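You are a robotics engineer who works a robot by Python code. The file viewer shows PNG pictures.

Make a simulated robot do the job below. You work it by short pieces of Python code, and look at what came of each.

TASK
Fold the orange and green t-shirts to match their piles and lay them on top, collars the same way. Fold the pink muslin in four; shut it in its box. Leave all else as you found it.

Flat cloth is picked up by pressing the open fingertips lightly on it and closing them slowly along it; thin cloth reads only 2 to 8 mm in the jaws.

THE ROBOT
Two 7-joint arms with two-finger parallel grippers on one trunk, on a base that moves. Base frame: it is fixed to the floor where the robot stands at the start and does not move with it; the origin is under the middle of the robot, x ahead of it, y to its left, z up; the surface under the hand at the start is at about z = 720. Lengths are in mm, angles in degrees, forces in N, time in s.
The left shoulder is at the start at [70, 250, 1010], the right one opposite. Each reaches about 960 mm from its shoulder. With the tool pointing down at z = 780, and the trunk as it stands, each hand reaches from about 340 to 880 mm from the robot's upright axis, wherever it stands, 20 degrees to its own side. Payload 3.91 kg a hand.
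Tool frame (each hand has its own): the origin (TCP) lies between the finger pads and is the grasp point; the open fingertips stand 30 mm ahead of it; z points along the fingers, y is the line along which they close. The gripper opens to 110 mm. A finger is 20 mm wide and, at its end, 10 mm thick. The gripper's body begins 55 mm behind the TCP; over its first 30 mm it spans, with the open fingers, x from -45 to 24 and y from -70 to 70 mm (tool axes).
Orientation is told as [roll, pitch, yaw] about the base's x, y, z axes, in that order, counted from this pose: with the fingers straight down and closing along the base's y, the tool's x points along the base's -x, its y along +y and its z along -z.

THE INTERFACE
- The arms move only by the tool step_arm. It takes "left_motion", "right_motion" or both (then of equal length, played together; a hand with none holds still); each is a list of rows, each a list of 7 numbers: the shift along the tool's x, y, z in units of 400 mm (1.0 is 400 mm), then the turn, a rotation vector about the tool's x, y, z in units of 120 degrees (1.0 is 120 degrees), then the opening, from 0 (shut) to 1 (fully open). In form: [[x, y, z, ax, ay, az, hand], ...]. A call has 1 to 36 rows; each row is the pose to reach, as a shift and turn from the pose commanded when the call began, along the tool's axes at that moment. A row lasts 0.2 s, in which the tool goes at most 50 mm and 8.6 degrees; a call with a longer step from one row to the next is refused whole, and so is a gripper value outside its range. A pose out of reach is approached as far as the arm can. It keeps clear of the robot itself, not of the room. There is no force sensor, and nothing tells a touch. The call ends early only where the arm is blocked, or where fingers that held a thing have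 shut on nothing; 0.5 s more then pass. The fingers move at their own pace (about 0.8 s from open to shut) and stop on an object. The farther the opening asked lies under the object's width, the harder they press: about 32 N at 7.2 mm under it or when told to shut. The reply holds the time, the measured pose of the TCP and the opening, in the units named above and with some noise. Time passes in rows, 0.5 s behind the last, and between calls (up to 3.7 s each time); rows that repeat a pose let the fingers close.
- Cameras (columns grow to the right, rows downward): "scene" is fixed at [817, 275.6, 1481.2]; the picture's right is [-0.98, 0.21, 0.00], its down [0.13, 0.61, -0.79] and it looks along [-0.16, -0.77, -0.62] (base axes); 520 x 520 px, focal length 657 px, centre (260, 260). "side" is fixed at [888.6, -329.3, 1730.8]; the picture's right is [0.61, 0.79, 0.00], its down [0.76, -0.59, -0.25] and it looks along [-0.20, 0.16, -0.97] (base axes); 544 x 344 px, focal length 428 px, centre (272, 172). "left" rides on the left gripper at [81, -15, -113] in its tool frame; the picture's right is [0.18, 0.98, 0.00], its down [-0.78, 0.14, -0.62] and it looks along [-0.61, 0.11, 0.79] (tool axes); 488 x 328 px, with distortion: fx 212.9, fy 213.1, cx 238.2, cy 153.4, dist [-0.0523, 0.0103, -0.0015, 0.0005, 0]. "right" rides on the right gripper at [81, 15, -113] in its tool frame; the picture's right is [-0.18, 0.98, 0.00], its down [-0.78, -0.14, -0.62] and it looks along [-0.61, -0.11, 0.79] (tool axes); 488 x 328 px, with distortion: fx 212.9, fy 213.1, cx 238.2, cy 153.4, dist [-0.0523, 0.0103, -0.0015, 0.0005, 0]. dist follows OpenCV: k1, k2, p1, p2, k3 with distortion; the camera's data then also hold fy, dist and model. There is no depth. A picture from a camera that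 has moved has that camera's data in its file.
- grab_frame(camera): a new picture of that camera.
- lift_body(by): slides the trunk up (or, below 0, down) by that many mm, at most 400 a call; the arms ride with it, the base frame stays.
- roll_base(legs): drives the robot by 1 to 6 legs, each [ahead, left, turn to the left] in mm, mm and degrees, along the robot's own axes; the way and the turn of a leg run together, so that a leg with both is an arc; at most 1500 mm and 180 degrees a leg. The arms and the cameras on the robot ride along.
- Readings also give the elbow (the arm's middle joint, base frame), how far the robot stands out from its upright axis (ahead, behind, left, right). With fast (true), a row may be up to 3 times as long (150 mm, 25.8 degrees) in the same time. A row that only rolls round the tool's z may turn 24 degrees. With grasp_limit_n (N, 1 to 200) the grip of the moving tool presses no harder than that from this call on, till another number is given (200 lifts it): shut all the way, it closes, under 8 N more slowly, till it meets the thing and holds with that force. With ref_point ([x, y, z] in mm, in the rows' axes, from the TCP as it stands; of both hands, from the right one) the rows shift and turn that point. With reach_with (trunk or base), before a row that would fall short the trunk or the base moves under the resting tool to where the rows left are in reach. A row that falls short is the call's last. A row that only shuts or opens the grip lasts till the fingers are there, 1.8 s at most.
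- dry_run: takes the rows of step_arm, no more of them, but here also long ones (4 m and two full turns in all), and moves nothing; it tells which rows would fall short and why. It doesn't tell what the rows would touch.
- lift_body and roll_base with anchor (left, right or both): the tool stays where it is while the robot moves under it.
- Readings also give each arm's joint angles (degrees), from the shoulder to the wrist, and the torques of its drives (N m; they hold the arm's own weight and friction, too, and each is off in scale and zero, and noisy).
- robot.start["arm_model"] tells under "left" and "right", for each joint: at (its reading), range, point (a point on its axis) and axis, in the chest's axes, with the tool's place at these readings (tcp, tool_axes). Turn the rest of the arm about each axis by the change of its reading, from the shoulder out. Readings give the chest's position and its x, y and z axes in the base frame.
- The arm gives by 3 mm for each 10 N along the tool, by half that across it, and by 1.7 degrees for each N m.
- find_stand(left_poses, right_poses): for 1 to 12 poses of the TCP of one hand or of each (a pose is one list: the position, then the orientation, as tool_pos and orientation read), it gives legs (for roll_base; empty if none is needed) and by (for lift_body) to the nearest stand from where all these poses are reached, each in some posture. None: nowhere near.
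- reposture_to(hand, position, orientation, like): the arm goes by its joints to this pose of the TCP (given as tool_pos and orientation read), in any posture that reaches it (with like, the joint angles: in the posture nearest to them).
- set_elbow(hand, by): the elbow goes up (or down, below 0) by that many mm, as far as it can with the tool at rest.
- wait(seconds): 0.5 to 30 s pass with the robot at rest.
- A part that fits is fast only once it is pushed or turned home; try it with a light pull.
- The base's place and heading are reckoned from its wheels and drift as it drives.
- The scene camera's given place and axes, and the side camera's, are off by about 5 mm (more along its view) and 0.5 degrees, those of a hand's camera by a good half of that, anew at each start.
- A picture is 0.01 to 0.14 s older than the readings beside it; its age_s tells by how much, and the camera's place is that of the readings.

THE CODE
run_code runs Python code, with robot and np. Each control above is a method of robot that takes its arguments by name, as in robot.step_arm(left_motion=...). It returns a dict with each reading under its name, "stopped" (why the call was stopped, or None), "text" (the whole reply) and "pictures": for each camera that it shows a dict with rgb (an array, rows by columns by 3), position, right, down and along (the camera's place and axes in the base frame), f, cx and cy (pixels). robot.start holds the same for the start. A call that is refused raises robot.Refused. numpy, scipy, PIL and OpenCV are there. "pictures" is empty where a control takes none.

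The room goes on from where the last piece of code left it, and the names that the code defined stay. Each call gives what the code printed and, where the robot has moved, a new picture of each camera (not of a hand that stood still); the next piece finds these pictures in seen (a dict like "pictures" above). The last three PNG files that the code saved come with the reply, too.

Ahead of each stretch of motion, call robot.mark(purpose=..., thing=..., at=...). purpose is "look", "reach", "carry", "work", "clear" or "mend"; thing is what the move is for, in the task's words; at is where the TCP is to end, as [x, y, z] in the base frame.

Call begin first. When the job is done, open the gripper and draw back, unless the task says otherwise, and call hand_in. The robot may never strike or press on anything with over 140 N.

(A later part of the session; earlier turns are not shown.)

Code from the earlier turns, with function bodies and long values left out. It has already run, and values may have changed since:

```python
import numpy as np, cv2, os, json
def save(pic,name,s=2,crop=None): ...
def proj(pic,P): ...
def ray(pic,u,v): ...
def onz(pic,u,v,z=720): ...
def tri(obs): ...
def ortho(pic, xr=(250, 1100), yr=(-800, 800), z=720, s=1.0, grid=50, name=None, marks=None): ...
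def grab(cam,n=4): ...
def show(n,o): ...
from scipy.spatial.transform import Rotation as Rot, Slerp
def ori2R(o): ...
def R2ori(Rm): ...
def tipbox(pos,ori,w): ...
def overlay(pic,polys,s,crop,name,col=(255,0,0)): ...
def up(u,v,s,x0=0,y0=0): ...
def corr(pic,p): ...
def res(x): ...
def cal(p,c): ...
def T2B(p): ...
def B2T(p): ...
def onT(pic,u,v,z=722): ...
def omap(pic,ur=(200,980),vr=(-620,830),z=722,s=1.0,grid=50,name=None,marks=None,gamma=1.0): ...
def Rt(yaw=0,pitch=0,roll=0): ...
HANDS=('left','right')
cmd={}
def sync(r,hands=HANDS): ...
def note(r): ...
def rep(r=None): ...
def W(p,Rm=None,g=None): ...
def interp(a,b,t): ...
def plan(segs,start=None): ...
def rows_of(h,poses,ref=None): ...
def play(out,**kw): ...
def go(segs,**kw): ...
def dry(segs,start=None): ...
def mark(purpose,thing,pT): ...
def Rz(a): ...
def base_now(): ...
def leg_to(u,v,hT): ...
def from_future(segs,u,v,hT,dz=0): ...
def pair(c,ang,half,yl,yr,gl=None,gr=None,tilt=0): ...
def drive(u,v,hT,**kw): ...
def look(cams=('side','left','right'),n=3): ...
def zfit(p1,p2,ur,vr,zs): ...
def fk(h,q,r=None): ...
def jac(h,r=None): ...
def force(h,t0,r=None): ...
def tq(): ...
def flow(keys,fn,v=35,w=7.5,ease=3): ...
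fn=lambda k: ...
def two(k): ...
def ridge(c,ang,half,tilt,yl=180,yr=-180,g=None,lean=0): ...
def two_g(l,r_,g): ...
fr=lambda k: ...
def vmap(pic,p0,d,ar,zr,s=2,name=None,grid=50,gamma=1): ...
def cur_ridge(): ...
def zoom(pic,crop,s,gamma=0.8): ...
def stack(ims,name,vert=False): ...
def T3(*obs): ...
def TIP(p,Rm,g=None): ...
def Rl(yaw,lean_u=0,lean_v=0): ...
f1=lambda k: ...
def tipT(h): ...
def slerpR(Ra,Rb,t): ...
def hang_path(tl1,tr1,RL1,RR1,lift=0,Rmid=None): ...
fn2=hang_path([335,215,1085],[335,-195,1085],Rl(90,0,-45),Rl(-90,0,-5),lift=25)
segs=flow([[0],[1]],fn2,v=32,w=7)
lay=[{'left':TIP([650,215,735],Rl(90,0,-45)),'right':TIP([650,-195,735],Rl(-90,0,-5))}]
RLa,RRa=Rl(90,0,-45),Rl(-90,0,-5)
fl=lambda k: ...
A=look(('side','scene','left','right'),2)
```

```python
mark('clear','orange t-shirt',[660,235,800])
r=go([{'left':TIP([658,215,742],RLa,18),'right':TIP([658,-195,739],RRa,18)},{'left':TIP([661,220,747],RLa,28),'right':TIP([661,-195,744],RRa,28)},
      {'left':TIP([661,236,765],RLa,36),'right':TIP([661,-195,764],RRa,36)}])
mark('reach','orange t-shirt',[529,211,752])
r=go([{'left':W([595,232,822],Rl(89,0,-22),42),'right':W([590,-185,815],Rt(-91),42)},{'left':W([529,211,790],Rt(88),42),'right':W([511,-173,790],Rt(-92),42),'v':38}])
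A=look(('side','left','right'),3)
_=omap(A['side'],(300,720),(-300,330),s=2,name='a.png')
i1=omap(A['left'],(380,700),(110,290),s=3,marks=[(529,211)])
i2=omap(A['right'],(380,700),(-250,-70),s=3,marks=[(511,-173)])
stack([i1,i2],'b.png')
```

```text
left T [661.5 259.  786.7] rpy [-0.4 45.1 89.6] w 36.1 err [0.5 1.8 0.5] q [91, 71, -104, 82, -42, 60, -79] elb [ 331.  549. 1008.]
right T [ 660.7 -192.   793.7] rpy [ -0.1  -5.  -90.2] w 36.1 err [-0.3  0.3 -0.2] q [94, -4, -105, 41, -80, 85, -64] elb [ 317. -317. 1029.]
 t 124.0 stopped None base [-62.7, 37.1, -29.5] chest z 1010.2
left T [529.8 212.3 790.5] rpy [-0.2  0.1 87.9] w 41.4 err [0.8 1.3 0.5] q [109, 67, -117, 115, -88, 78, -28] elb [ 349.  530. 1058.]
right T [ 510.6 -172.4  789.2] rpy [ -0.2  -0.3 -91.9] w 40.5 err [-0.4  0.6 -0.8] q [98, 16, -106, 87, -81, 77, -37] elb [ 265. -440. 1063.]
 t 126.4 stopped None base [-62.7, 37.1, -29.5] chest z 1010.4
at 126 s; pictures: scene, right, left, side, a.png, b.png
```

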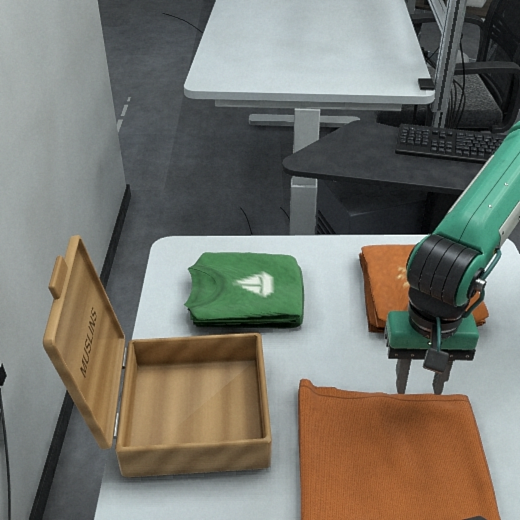

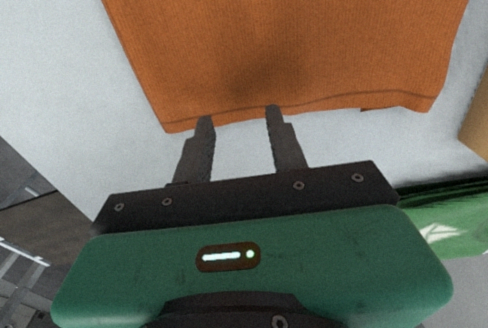

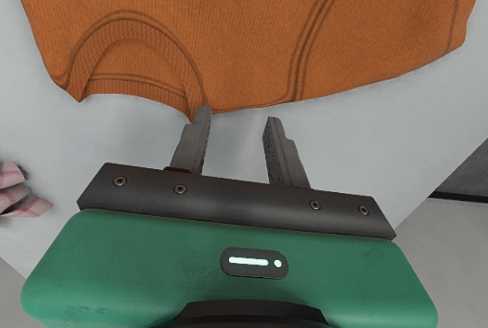

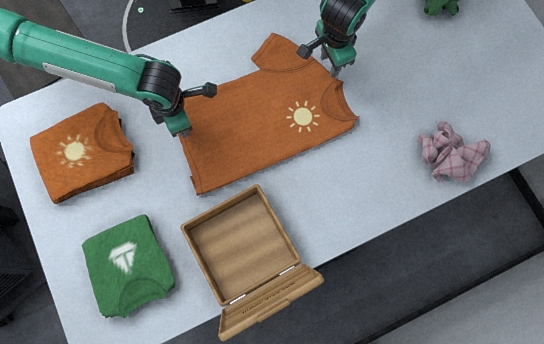

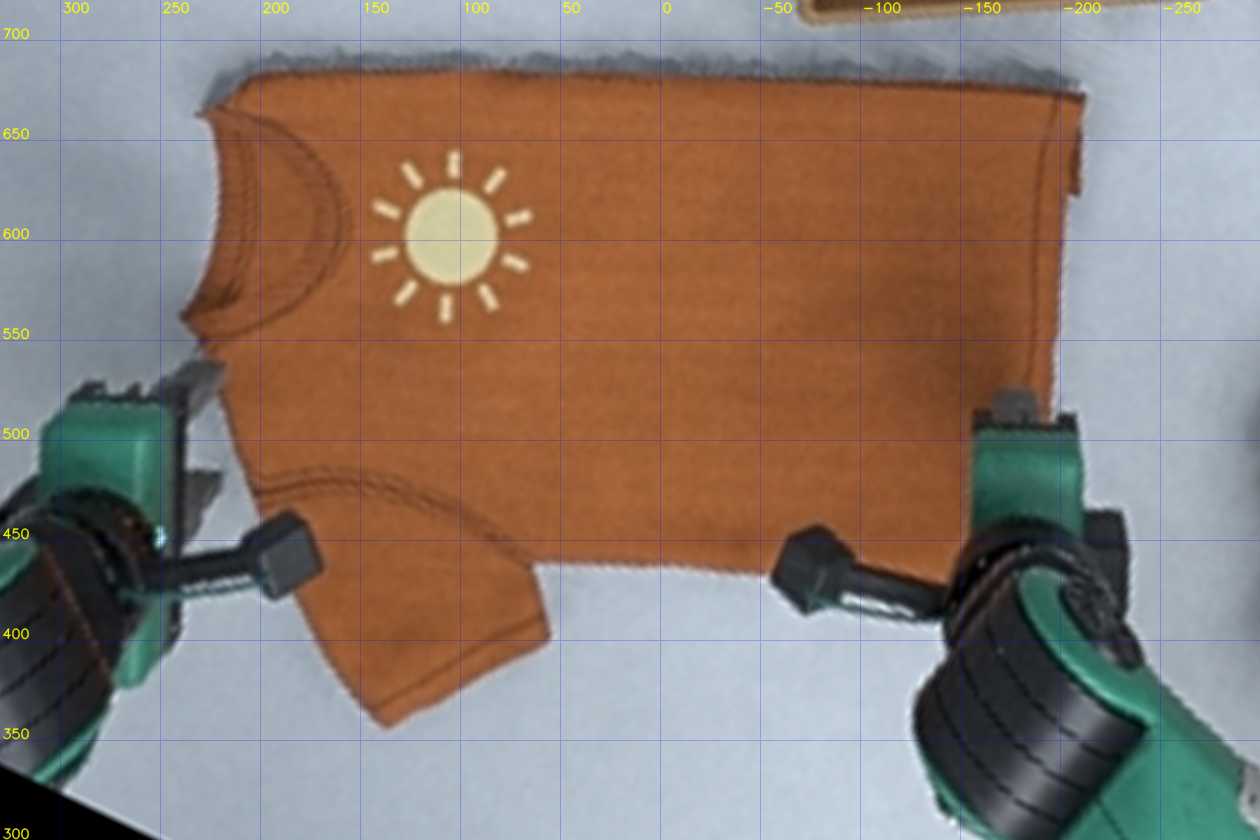

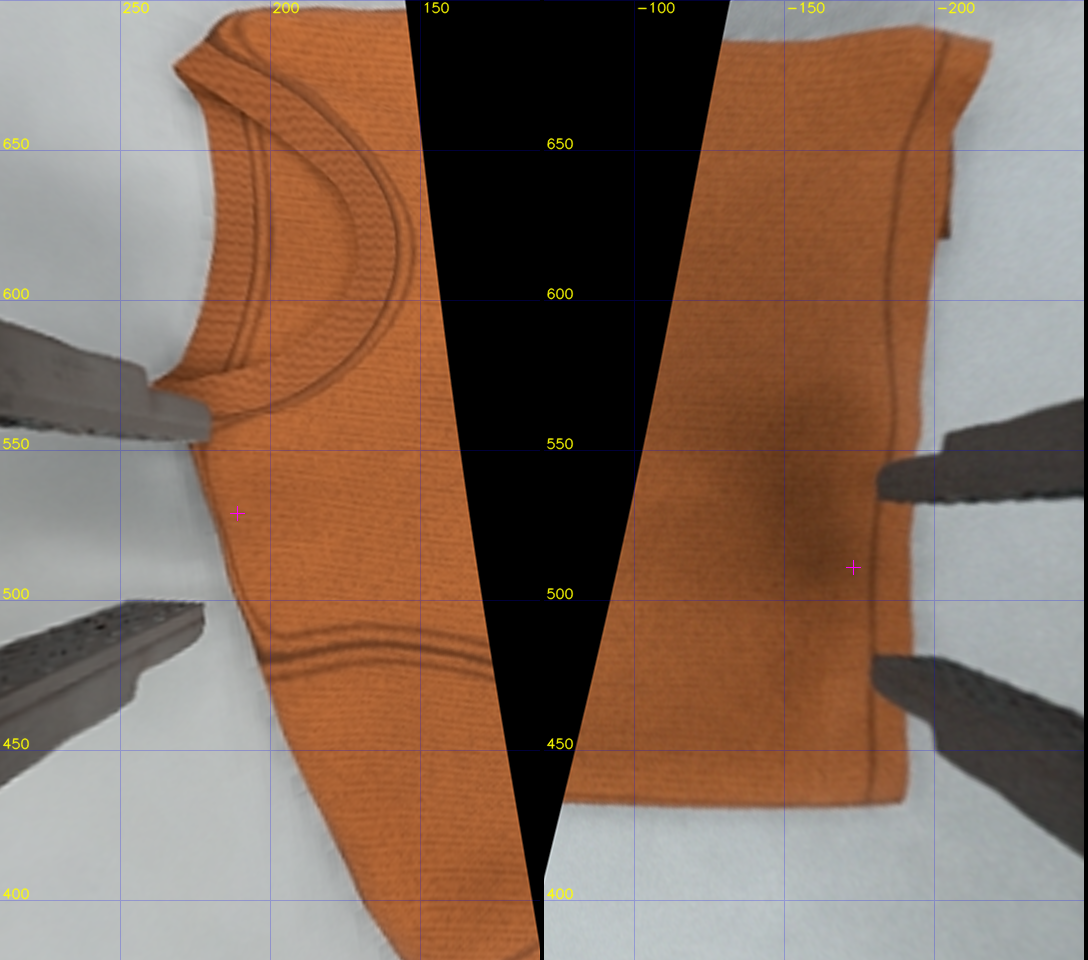

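```python
RL,RR=Rt(87),Rt(-93)
r=go([{'left':W([531,200,762],RL,42),'right':W([509,-173,762],RR,42),'v':16},
      {'left':W([531,200,748.5]),'right':W([509,-173,749.5]),'v':7},{'n':1}])
if all(1.5<r[h+'_tool_pos'][2]-cmd[h][0][2]<7 for h in HANDS):
    r=go([{'left':W([550,199,748.5],None,0),'right':W([528,-174,749.5],None,0),'n':8},{'n':2}])
    if min(r['left_width'],r['right_width'])>3:
        mark('work','orange t-shirt',[540,199,762])
        segs=flow([[550,199,748.5,528,-174,749.5],[556,200,766,533,-174,765],[618,198,840,572,-174,810],[682,196,918,620,-170,858]],two,v=25)
        r=go(segs)
A=look(('side','scene','left','right'),2)
stack([zoom(A['side'],(150,20,400,220),4,0.7),zoom(A['left'],(150,0,370,150),4,0.7)],'a.png')
```

```text
left T [531.  200.9 751.9] rpy [-0.2  0.2 87. ] w 41.4 err [0.  0.9 3.4] q [104, 64, -118, 114, -91, 73, -27] elb [ 363.  517. 1048.]
right T [ 508.3 -171.9  753.1] rpy [  0.   -0.3 -92.9] w 40.5 err [-0.7  1.1  3.6] q [96, 15, -108, 86, -84, 74, -35] elb [ 269. -439. 1043.]
 t 127.4 stopped None base [-62.6, 37.1, -29.5] chest z 1010.8
left T [549.6 199.8 751.8] rpy [-0.2  0.3 86.9] w 4.6 err [-0.4  0.8  3.3] q [104, 62, -118, 110, -89, 73, -30] elb [ 371.  508. 1051.]
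right T [ 527.9 -173.2  753.3] rpy [ -0.1  -0.1 -92.9] w 5.3 err [-0.1  0.8  3.8] q [95, 14, -107, 82, -83, 75, -38] elb [ 274. -429. 1038.]
 t 129.6 stopped None base [-62.7, 37.1, -29.5] chest z 1010.3
left T [682.5 196.8 918.4] rpy [-0.1  0.2 86.9] w 4.6 err [0.5 0.8 0.4] q [114, 51, -111, 82, -75, 89, -47] elb [ 405.  448. 1110.]
right T [ 619.6 -168.3  857.9] rpy [  0.1  -0.1 -92.9] w 5.1 err [-0.4  1.7 -0.1] q [99, 4, -101, 58, -77, 86, -52] elb [ 300. -363. 1071.]
 t 132.6 stopped None base [-62.7, 37.1, -29.5] chest z 1009.8
at 133 s; pictures: scene, right, left, side, a.png
```

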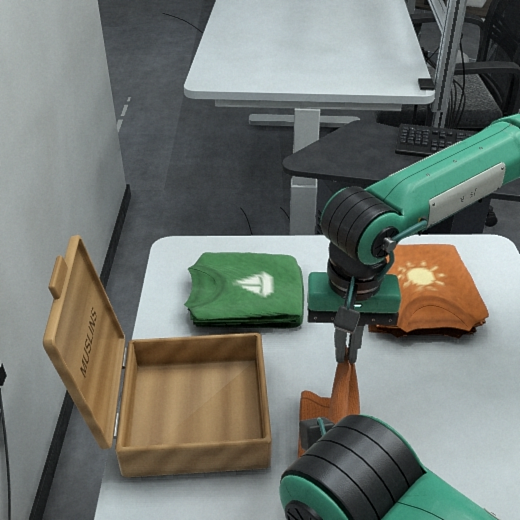

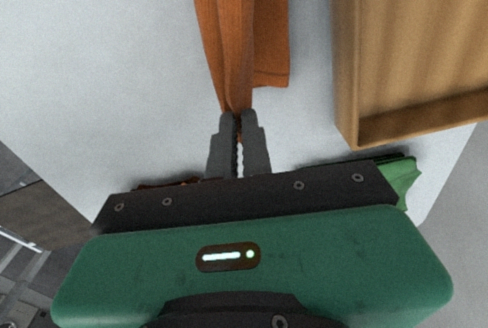

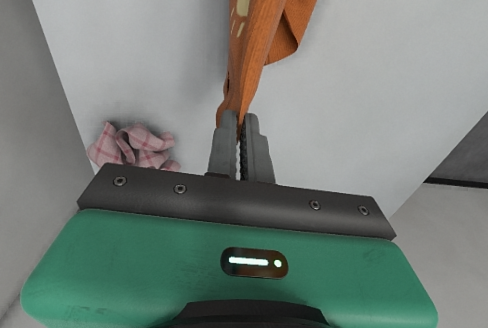

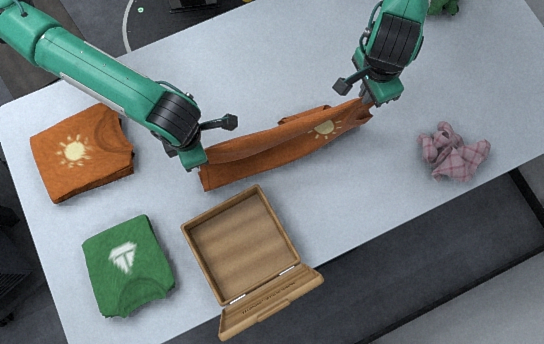

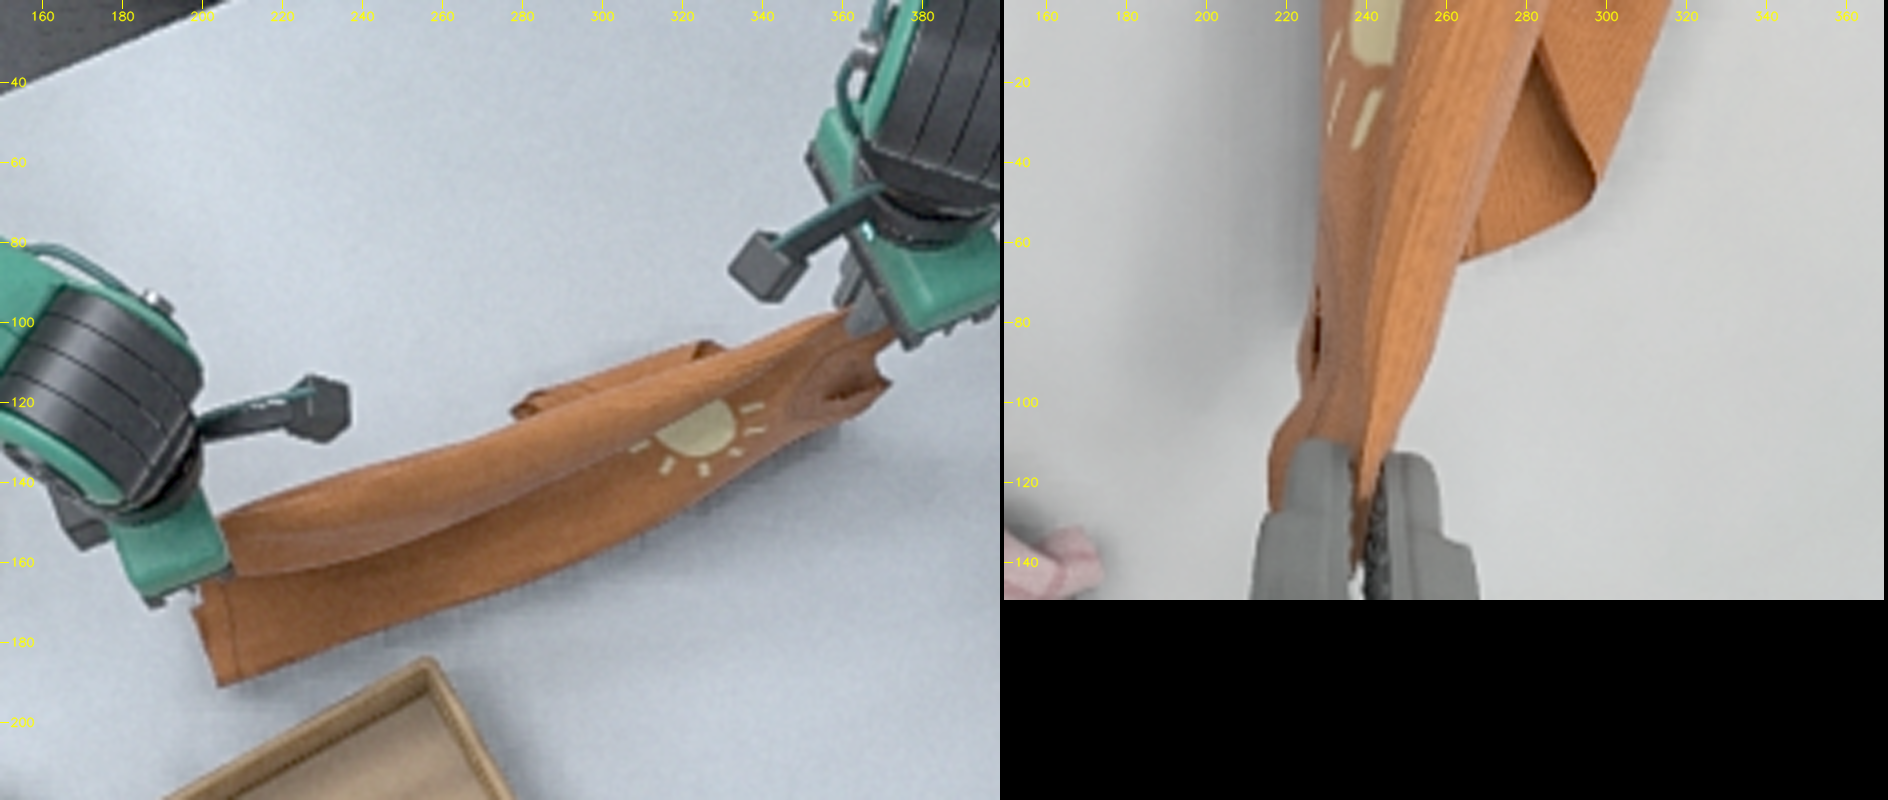

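```python
print(tipT('left'),tipT('right'))
RLb,RRb=Rl(90,25),Rl(-90,25)
fn2=hang_path([690,205,1090],[690,-171.5,1090],RLb,RRb)
up_=flow([[0],[1]],fn2,v=28)
fl=lambda k:{'left':TIP([k[0],205,k[1]],RLb),'right':TIP([k[0],-171.5,k[1]],RRb)}
down=flow([[690,1090],[672,1040],[530,892],[385,752],[358,738]],fl,v=26)
r=dry(up_+down)
if 'every row' in r['text']:
    mark('work','orange t-shirt',[345,205,765])
    r=go(up_)
A=look(('side','scene','left','right'),2)
```

```text
[682. 196. 888.] [ 620. -170.  828.]
35 rows: left hand would fall short: row 30, 31, 32, 33, 34, 35 (row 30: joint 4 at its end (1 is at the shoulder); short by 21.0 mm and 0.0 degrees; the last pose is in reach with the trunk moved by 150.0 mm; with reach_with the robot looks for a place from which the rows are in reach)
at 133 s; pictures: scene, side
```

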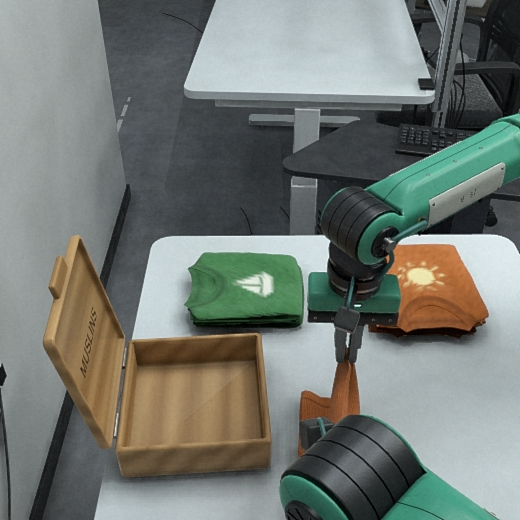

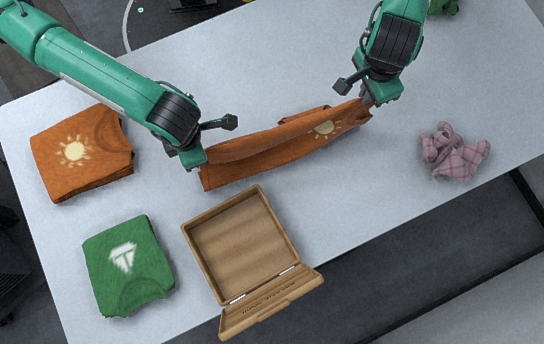

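```python
fl=lambda k:{'left':TIP([k[0],205,k[1]],Rl(90,k[2])),'right':TIP([k[0],-171.5,k[1]],Rl(-90,k[2]))}
down=flow([[690,1090,25],[672,1040,23],[530,892,12],[385,750,2],[360,733,0]],fl,v=26)
r=dry(up_+down)
if 'every row' in r['text']:
    mark('work','orange t-shirt',[360,205,763])
    r=go(up_)
A=look(('side','scene','left','right'),2)
```

```text
35 rows: every row is in reach
left T [ 677.8  206.3 1117.7] rpy [-25.1   0.3  89.7] w 4.6 err [0.5 1.3 0.5] q [131, 53, -106, 87, -86, 91, -42] elb [ 361.  471. 1172.]
right T [ 677.1 -169.9 1116.8] rpy [ 25.    0.1 -89.8] w 4.8 err [-0.2  1.6 -0.4] q [117, 0, -95, 45, -80, 83, -62] elb [ 272. -328. 1187.]
 t 136.5 stopped None base [-62.7, 37.1, -29.4] chest z 1009.7
at 137 s; pictures: scene, right, left, side
```

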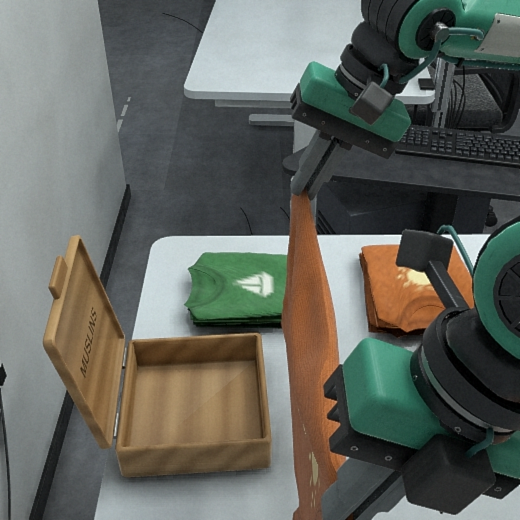

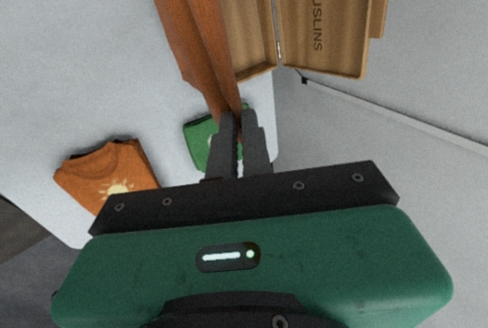

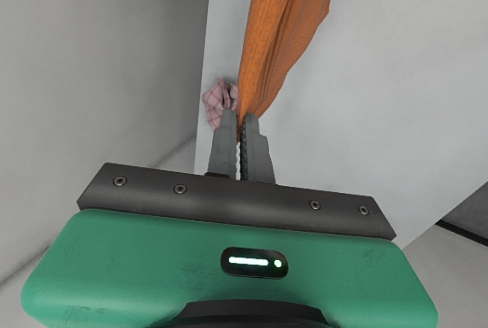

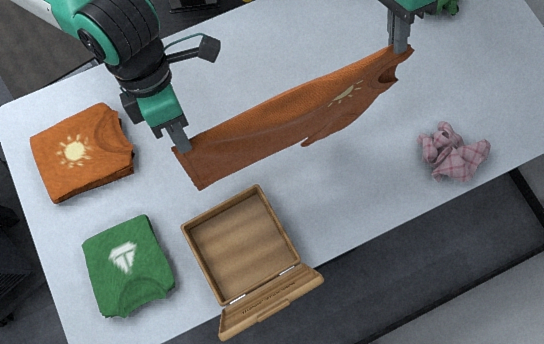

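```python
r=go(down)
A=look(('side','scene','left','right'),2)
_=omap(A['side'],(280,760),(-300,330),s=2,name='a.png')
```

```text
left T [360.4 206.6 763.3] rpy [-0.1  0.2 89.9] w 4.6 err [0.4 1.6 0.3] q [108, 75, -122, 143, -99, 77, -5] elb [ 308.  565. 1039.]
right T [ 359.3 -170.9  762.8] rpy [  0.   -0.3 -89.9] w 4.8 err [-0.7  0.6 -0.2] q [101, 25, -111, 116, -88, 71, -19] elb [ 224. -495. 1074.]
 t 142.1 stopped None base [-62.7, 37.1, -29.5] chest z 1010.1
at 142 s; pictures: scene, right, left, side, a.png
```

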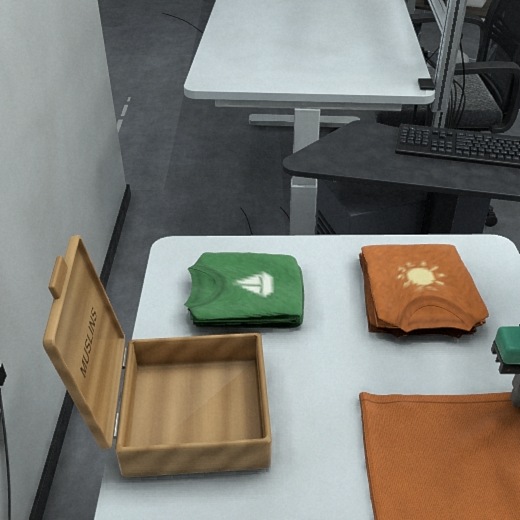

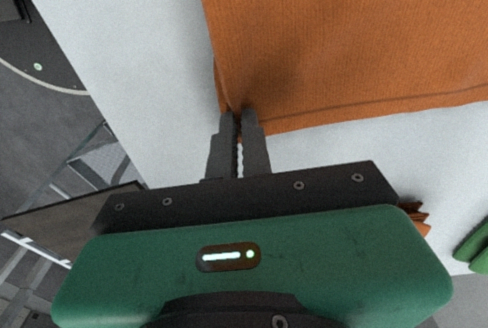

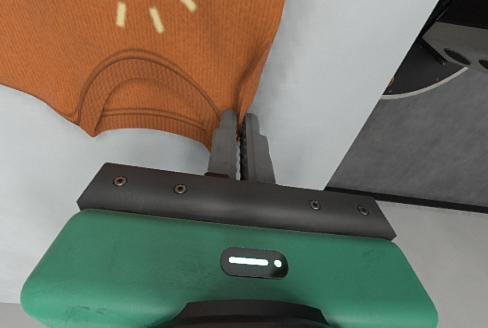

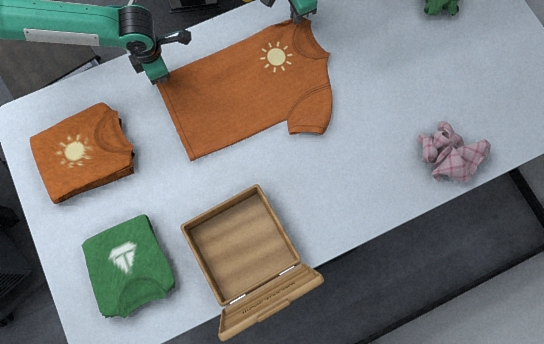

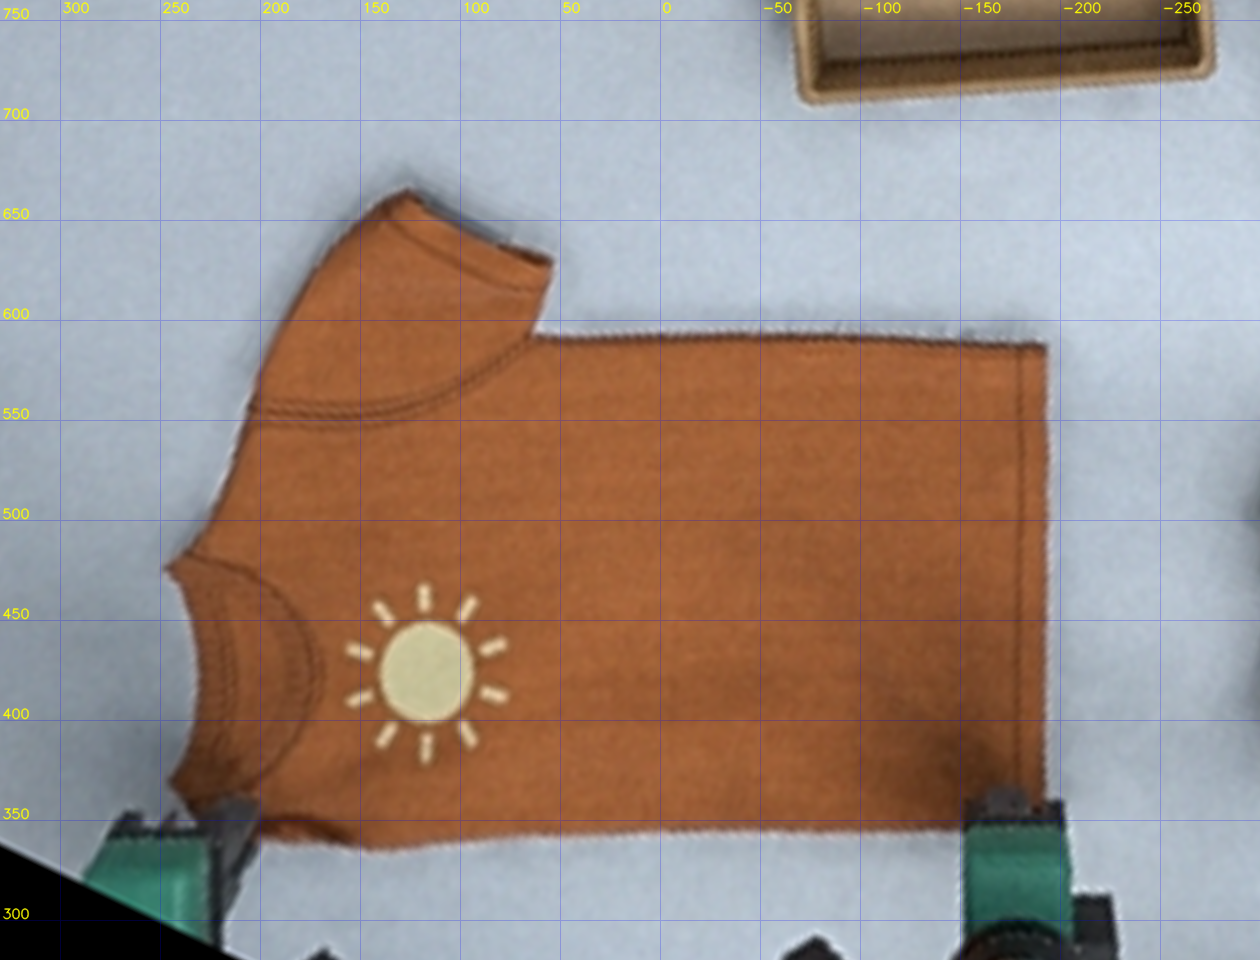

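```python
RL,RR=Rt(90),Rt(-90)
mark('clear','orange t-shirt',[352,205,800])
r=go([two_g([356,205,764],[356,-171.5,764],16),two_g([352,205,768],[351,-171.5,768],26),two_g([350,205,780],[348,-171.5,780],32),two_g([358,205,802],[358,-171.5,802],38)])
mark('reach','orange t-shirt',[512,202,752])
r=go([two_g([430,204,814],[430,-172,814],42),two_g([512,202,788],[512,-173,788],42)|{'v':38}])
A=look(('side','left','right'),3)
_=omap(A['side'],(280,720),(-300,330),s=2,name='a.png')
i1=omap(A['left'],(320,700),(110,290),s=3,marks=[(512,202)])
i2=omap(A['right'],(320,700),(-250,-70),s=3,marks=[(512,-173)])
stack([i1,i2],'b.png')
```

```text
left T [358.1 207.1 802.9] rpy [ 0.1  0.1 89.9] w 37.5 err [0.1 2.1 0.9] q [115, 76, -120, 144, -92, 81, -6] elb [ 300.  569. 1050.]
right T [ 356.7 -170.   802.2] rpy [ -0.1  -0.4 -89.9] w 37.7 err [-1.3  1.5  0.2] q [104, 26, -108, 117, -84, 74, -20] elb [ 216. -498. 1095.]
 t 143.4 stopped None base [-62.7, 37.1, -29.5] chest z 1010.1
left T [512.6 203.7 788.2] rpy [-0.   0.2 89.9] w 40.5 err [0.6 1.7 0.2] q [111, 66, -120, 118, -88, 77, -23] elb [ 349.  528. 1063.]
right T [ 512.  -172.5  787.9] rpy [  0.   -0.4 -89.9] w 40.7 err [-0.   0.5 -0.1] q [99, 15, -107, 87, -81, 76, -39] elb [ 266. -439. 1066.]
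 t 145.6 stopped None base [-62.7, 37.1, -29.5] chest z 1009.3
at 146 s; pictures: scene, right, left, side, a.png, b.png
```

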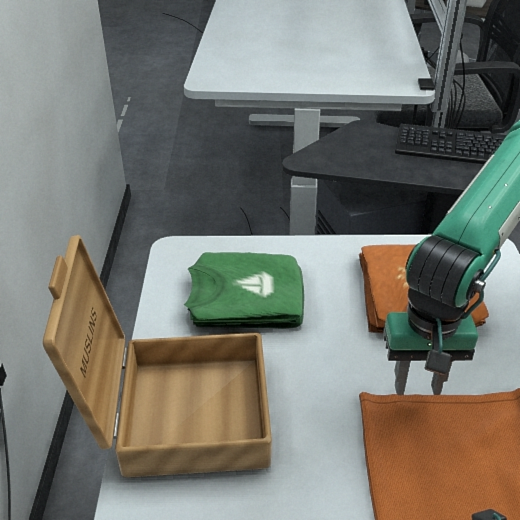

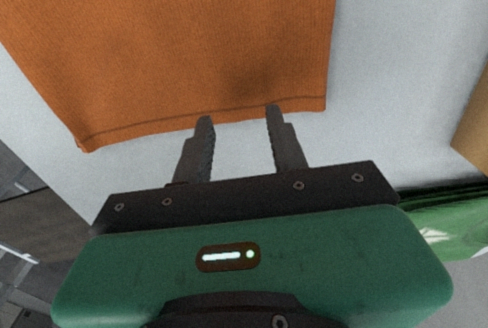

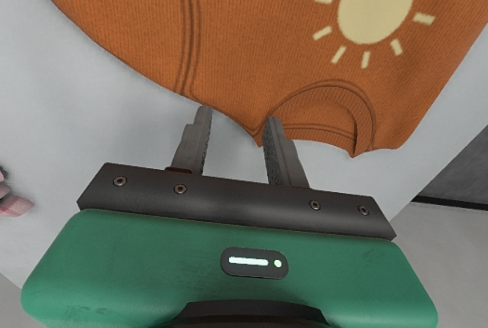

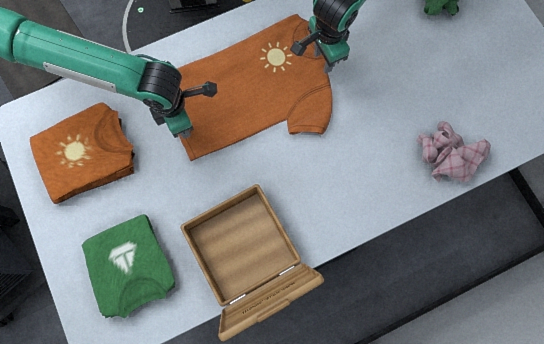

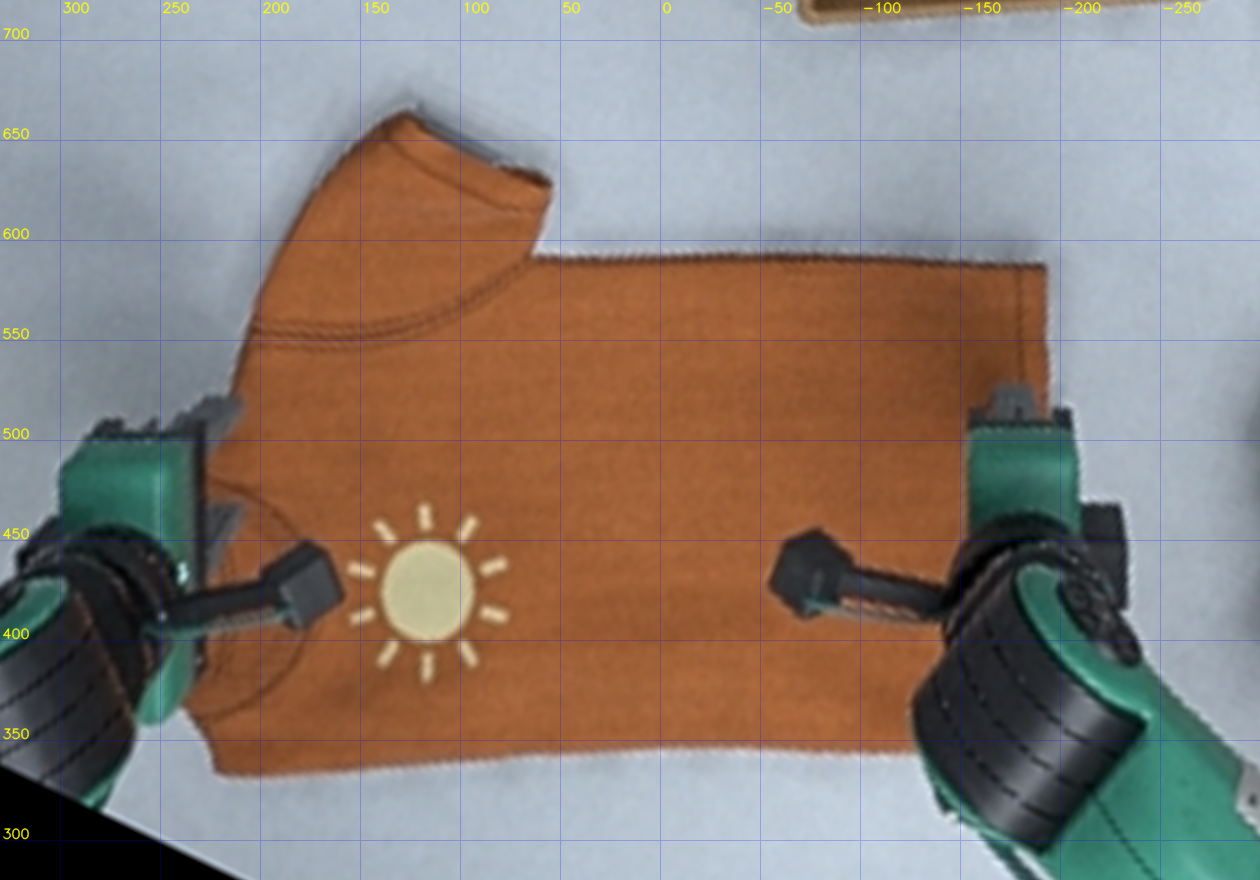

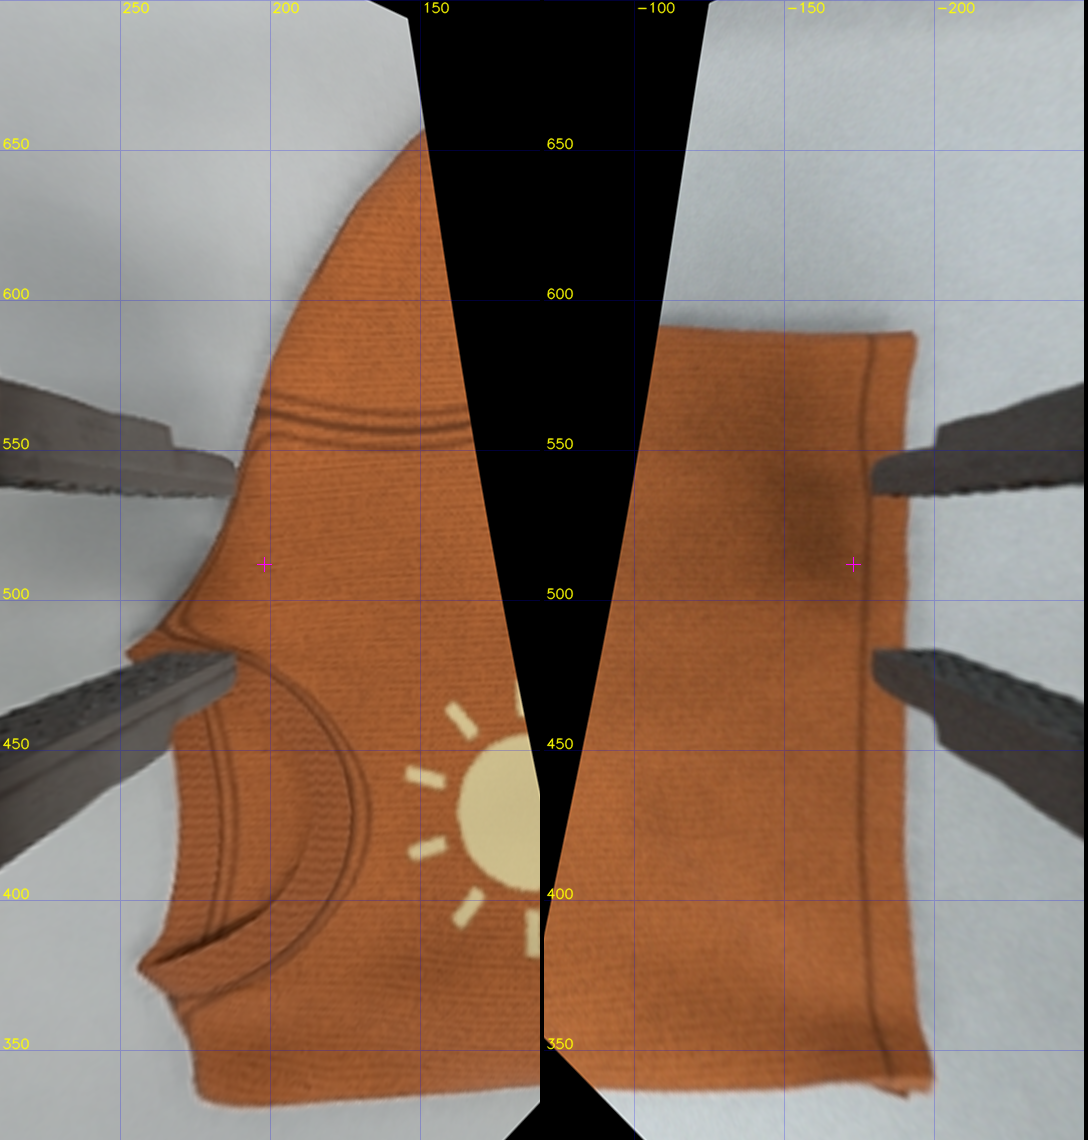

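```python
r=go([two_g([511,200,762],[511,-171,762],42)|{'v':16},two_g([511,200,748.5],[511,-171,749.5],42)|{'v':7},{'n':1}])
if all(1.5<r[h+'_tool_pos'][2]-cmd[h][0][2]<7 for h in HANDS):
    r=go([two_g([492,200,748.5],[492,-171,749.5],0)|{'n':8},{'n':2}])
    if min(r['left_width'],r['right_width'])>3:
        mark('work','orange t-shirt',[500,200,763])
        segs=flow([[492,200,748.5,492,-171,749.5],[486,201,766,487,-171,765],[424,199,840,445,-171,813],[362,197,915,400,-168,860],[356,197,940,392,-167,876]],two,v=25)
        r=dry(segs)
        if 'every row' in r['text']: r=go(segs)
A=look(('side','scene','left','right'),2)
stack([zoom(A['side'],(120,0,360,160),4,0.7),zoom(A['left'],(130,0,350,150),4,0.7)],'a.png')
```

```text
left T [511.3 202.1 752.1] rpy [-0.1  0.2 89.8] w 40.5 err [0.3 2.1 3.6] q [106, 65, -120, 117, -91, 73, -22] elb [ 357.  524. 1052.]
right T [ 510.5 -170.2  753.2] rpy [  0.1  -0.2 -89.9] w 40.9 err [-0.5  0.8  3.7] q [96, 15, -108, 86, -83, 74, -38] elb [ 271. -436. 1046.]
 t 146.8 stopped None base [-62.6, 37.1, -29.4] chest z 1009.8
left T [493.2 202.1 752.1] rpy [-0.5  0.3 89.7] w 4.6 err [1.2 2.1 3.6] q [107, 66, -122, 120, -93, 72, -20] elb [ 350.  529. 1053.]
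right T [ 492.2 -170.   753.3] rpy [  0.4  -0.2 -90. ] w 5.3 err [0.2 1.  3.8] q [97, 16, -109, 90, -84, 73, -36] elb [ 265. -446. 1050.]
 t 148.9 stopped None base [-62.6, 37.1, -29.5] chest z 1010.9
13 rows: every row is in reach
left T [356.7 199.2 939.6] rpy [ 0.1  0.2 89.8] w 4.4 err [ 0.7  2.2 -0.4] q [130, 73, -108, 140, -67, 94, -6] elb [ 296.  564. 1094.]
right T [ 392.  -166.6  875.9] rpy [  0.1   0.  -90. ] w 3.5 err [ 0.   0.4 -0.1] q [109, 25, -103, 110, -75, 80, -25] elb [ 214. -488. 1127.]
 t 152.9 stopped None base [-62.7, 37.1, -29.5] chest z 1009.6
at 153 s; pictures: scene, right, left, side, a.png
```

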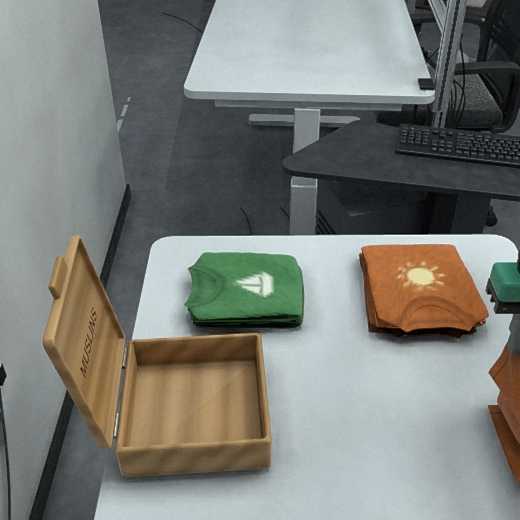

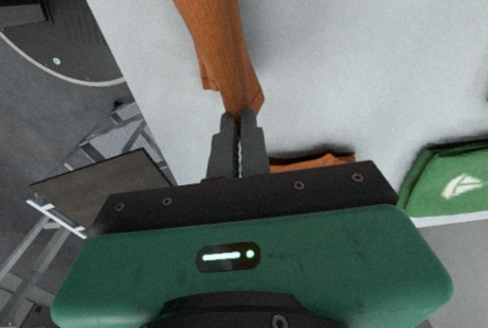

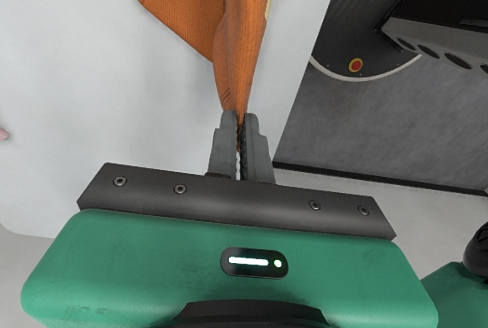

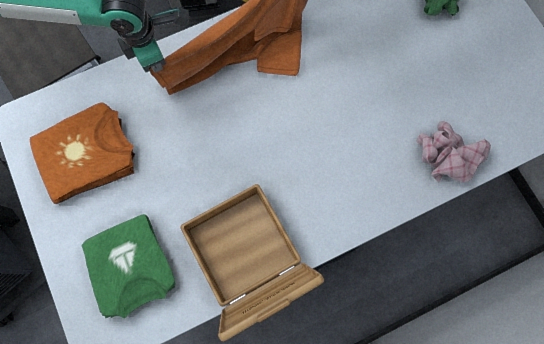

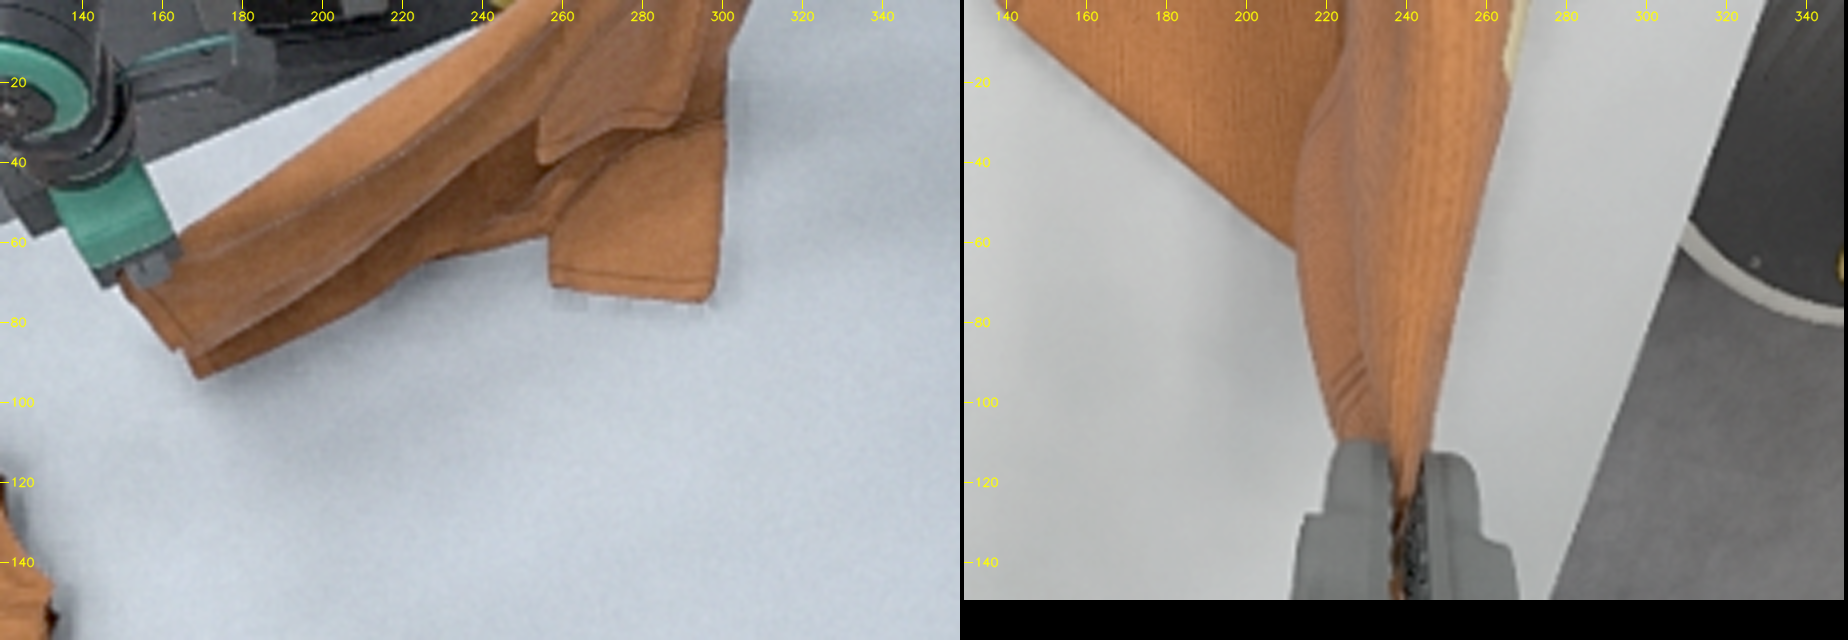

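```python
for z in (730,750,770,790): print(z,onT(A['side'],288,31,z).round(),onT(A['side'],255,40,z).round())
print('sleeve1 tip',onT(A['side'],297,75).round(),onT(A['side'],257,71).round())
for z in (750,790,830): print(z,onT(A['left'],212,45,z).round())
print(T3((A['side'],167,88),(A['right'],264,100),(A['scene'],489,373)))
```

```text
730 [376. 175. 730.] [362.  86. 730.]
750 [387. 169. 750.] [374.  82. 750.]
770 [398. 163. 770.] [385.  77. 770.]
790 [409. 156. 790.] [397.  73. 790.]
sleeve1 tip [495. 143. 722.] [441.  55. 722.]
750 [393. 180. 750.]
790 [390. 172. 790.]
830 [387. 164. 830.]
(array([ 419.1, -172.7,  791.8]), array([5. , 4.4, 0.8]))
at 153 s; pictures: none, as the robot has not moved
```

```python
f2=lambda k:{'left':TIP(k[0:3],Rl(90,k[6])),'right':TIP(k[3:6],Rl(-90,k[6]))}
segs=flow([[356,197,910,392,-167,846,0],[326,197,900,372,-167,840,-18],[324,197,876,370,-168,826,-20]],f2,v=14,w=5,ease=1)
r=dry(segs)
if 'every row' in r['text']: r=go(segs)
A=look(('side','scene','left','right'),2)
stack([zoom(A['side'],(120,0,360,160),4,0.7),zoom(A['left'],(100,0,320,150),4,0.7)],'a.png')
```

```text
7 rows: every row is in reach
left T [334.9 198.5 904.2] rpy [19.9 -0.1 89.9] w 4.4 err [0.6 1.5 0. ] q [123, 72, -111, 136, -57, 94, -10] elb [ 309.  558. 1079.]
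right T [ 379.7 -166.8  854.2] rpy [-20.3  -0.1 -89.9] w 3.5 err [-0.6  1.2  0. ] q [105, 21, -104, 101, -61, 90, -33] elb [ 239. -469. 1101.]
 t 154.9 stopped None base [-62.7, 37.1, -29.5] chest z 1009.5
at 155 s; pictures: scene, right, left, side, a.png
```

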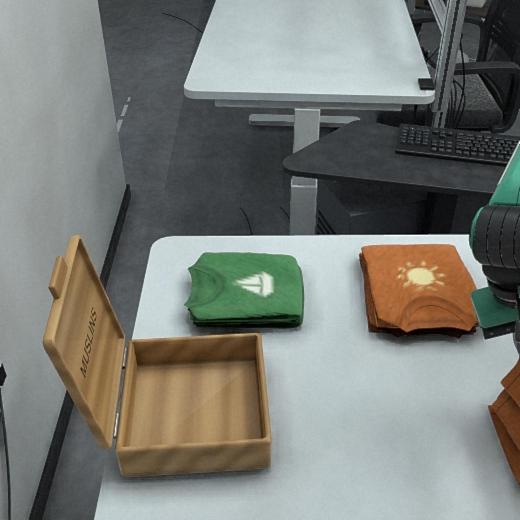

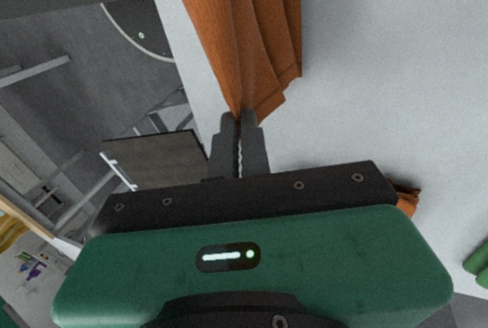

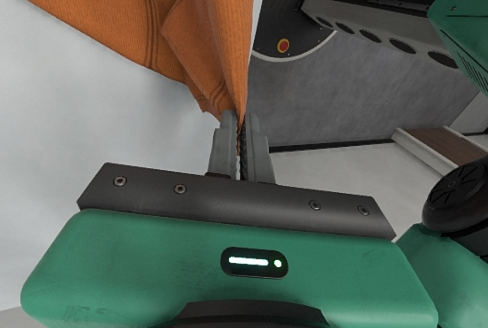

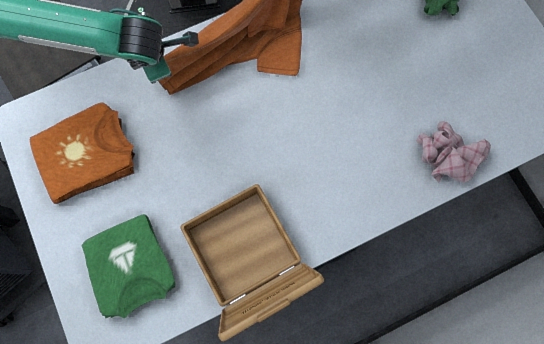

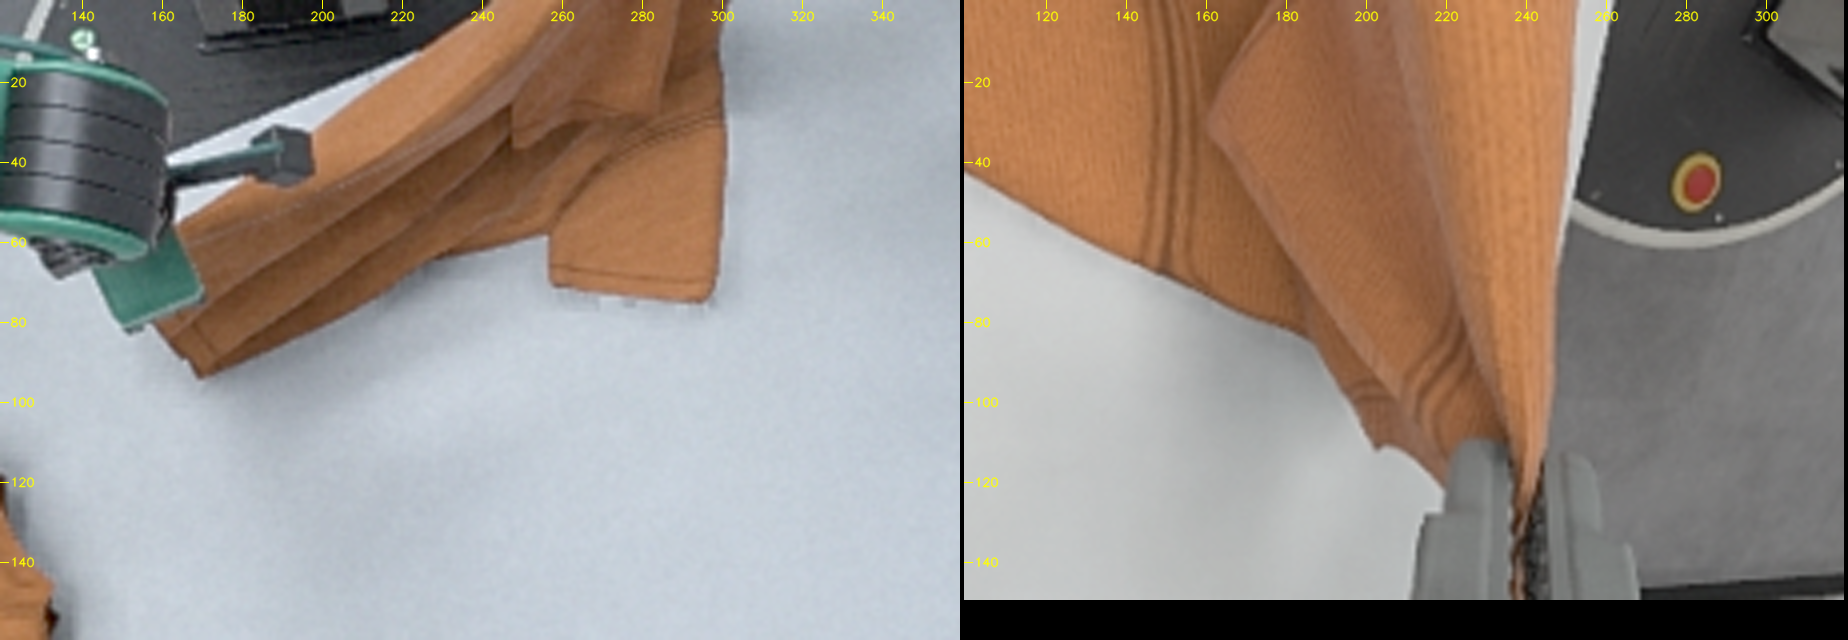

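```python
print(T3((A['side'],283.5,30),(A['left'],160,30)))
for z in (725,735,745,760): print(z,onT(A['side'],283.5,30,z).round(),onT(A['left'],160,30,z).round(),onT(A['side'],248,37,z).round())
print('collar tip',[onT(A['left'],203,112,z).round() for z in (730,750,770)])
```

```text
(array([370.1, 165.7, 733.7]), array([0.6, 0.6]))
725 [365. 168. 725.] [370. 168. 725.] [343.  75. 725.]
735 [371. 165. 735.] [370. 166. 735.] [349.  73. 735.]
745 [376. 162. 745.] [371. 164. 745.] [355.  71. 745.]
760 [385. 157. 760.] [372. 162. 760.] [364.  67. 760.]
collar tip [array([313., 269., 730.]), array([318., 258., 750.]), array([324., 247., 770.])]
at 155 s; pictures: none, as the robot has not moved
```

```python
segs=flow([[324,197,876,370,-168,826,-20],[372,198,866,402,-169,819,-14],[426,199,822,442,-170,792,-7],[476,200,766,481,-171,755,-2],[500,200,734,500,-171,735,0]],f2,v=20,w=5,ease=2)
r=go(segs)
A=look(('side','scene','left','right'),2)
_=omap(A['side'],(280,620),(-300,330),s=2,z=728,name='a.png')
```

```text
left T [500.5 201.5 763.6] rpy [ 0.   0.1 89.9] w 4.4 err [ 0.5  1.5 -0.4] q [108, 66, -120, 119, -91, 74, -21] elb [ 351.  528. 1055.]
right T [ 499.8 -170.   765.2] rpy [  0.   -0.2 -90. ] w 3.5 err [-0.2  1.   0.2] q [98, 16, -109, 89, -82, 74, -37] elb [ 266. -441. 1059.]
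 t 158.7 stopped None base [-62.7, 37.1, -29.5] chest z 1010.2
at 159 s; pictures: scene, right, left, side, a.png
```

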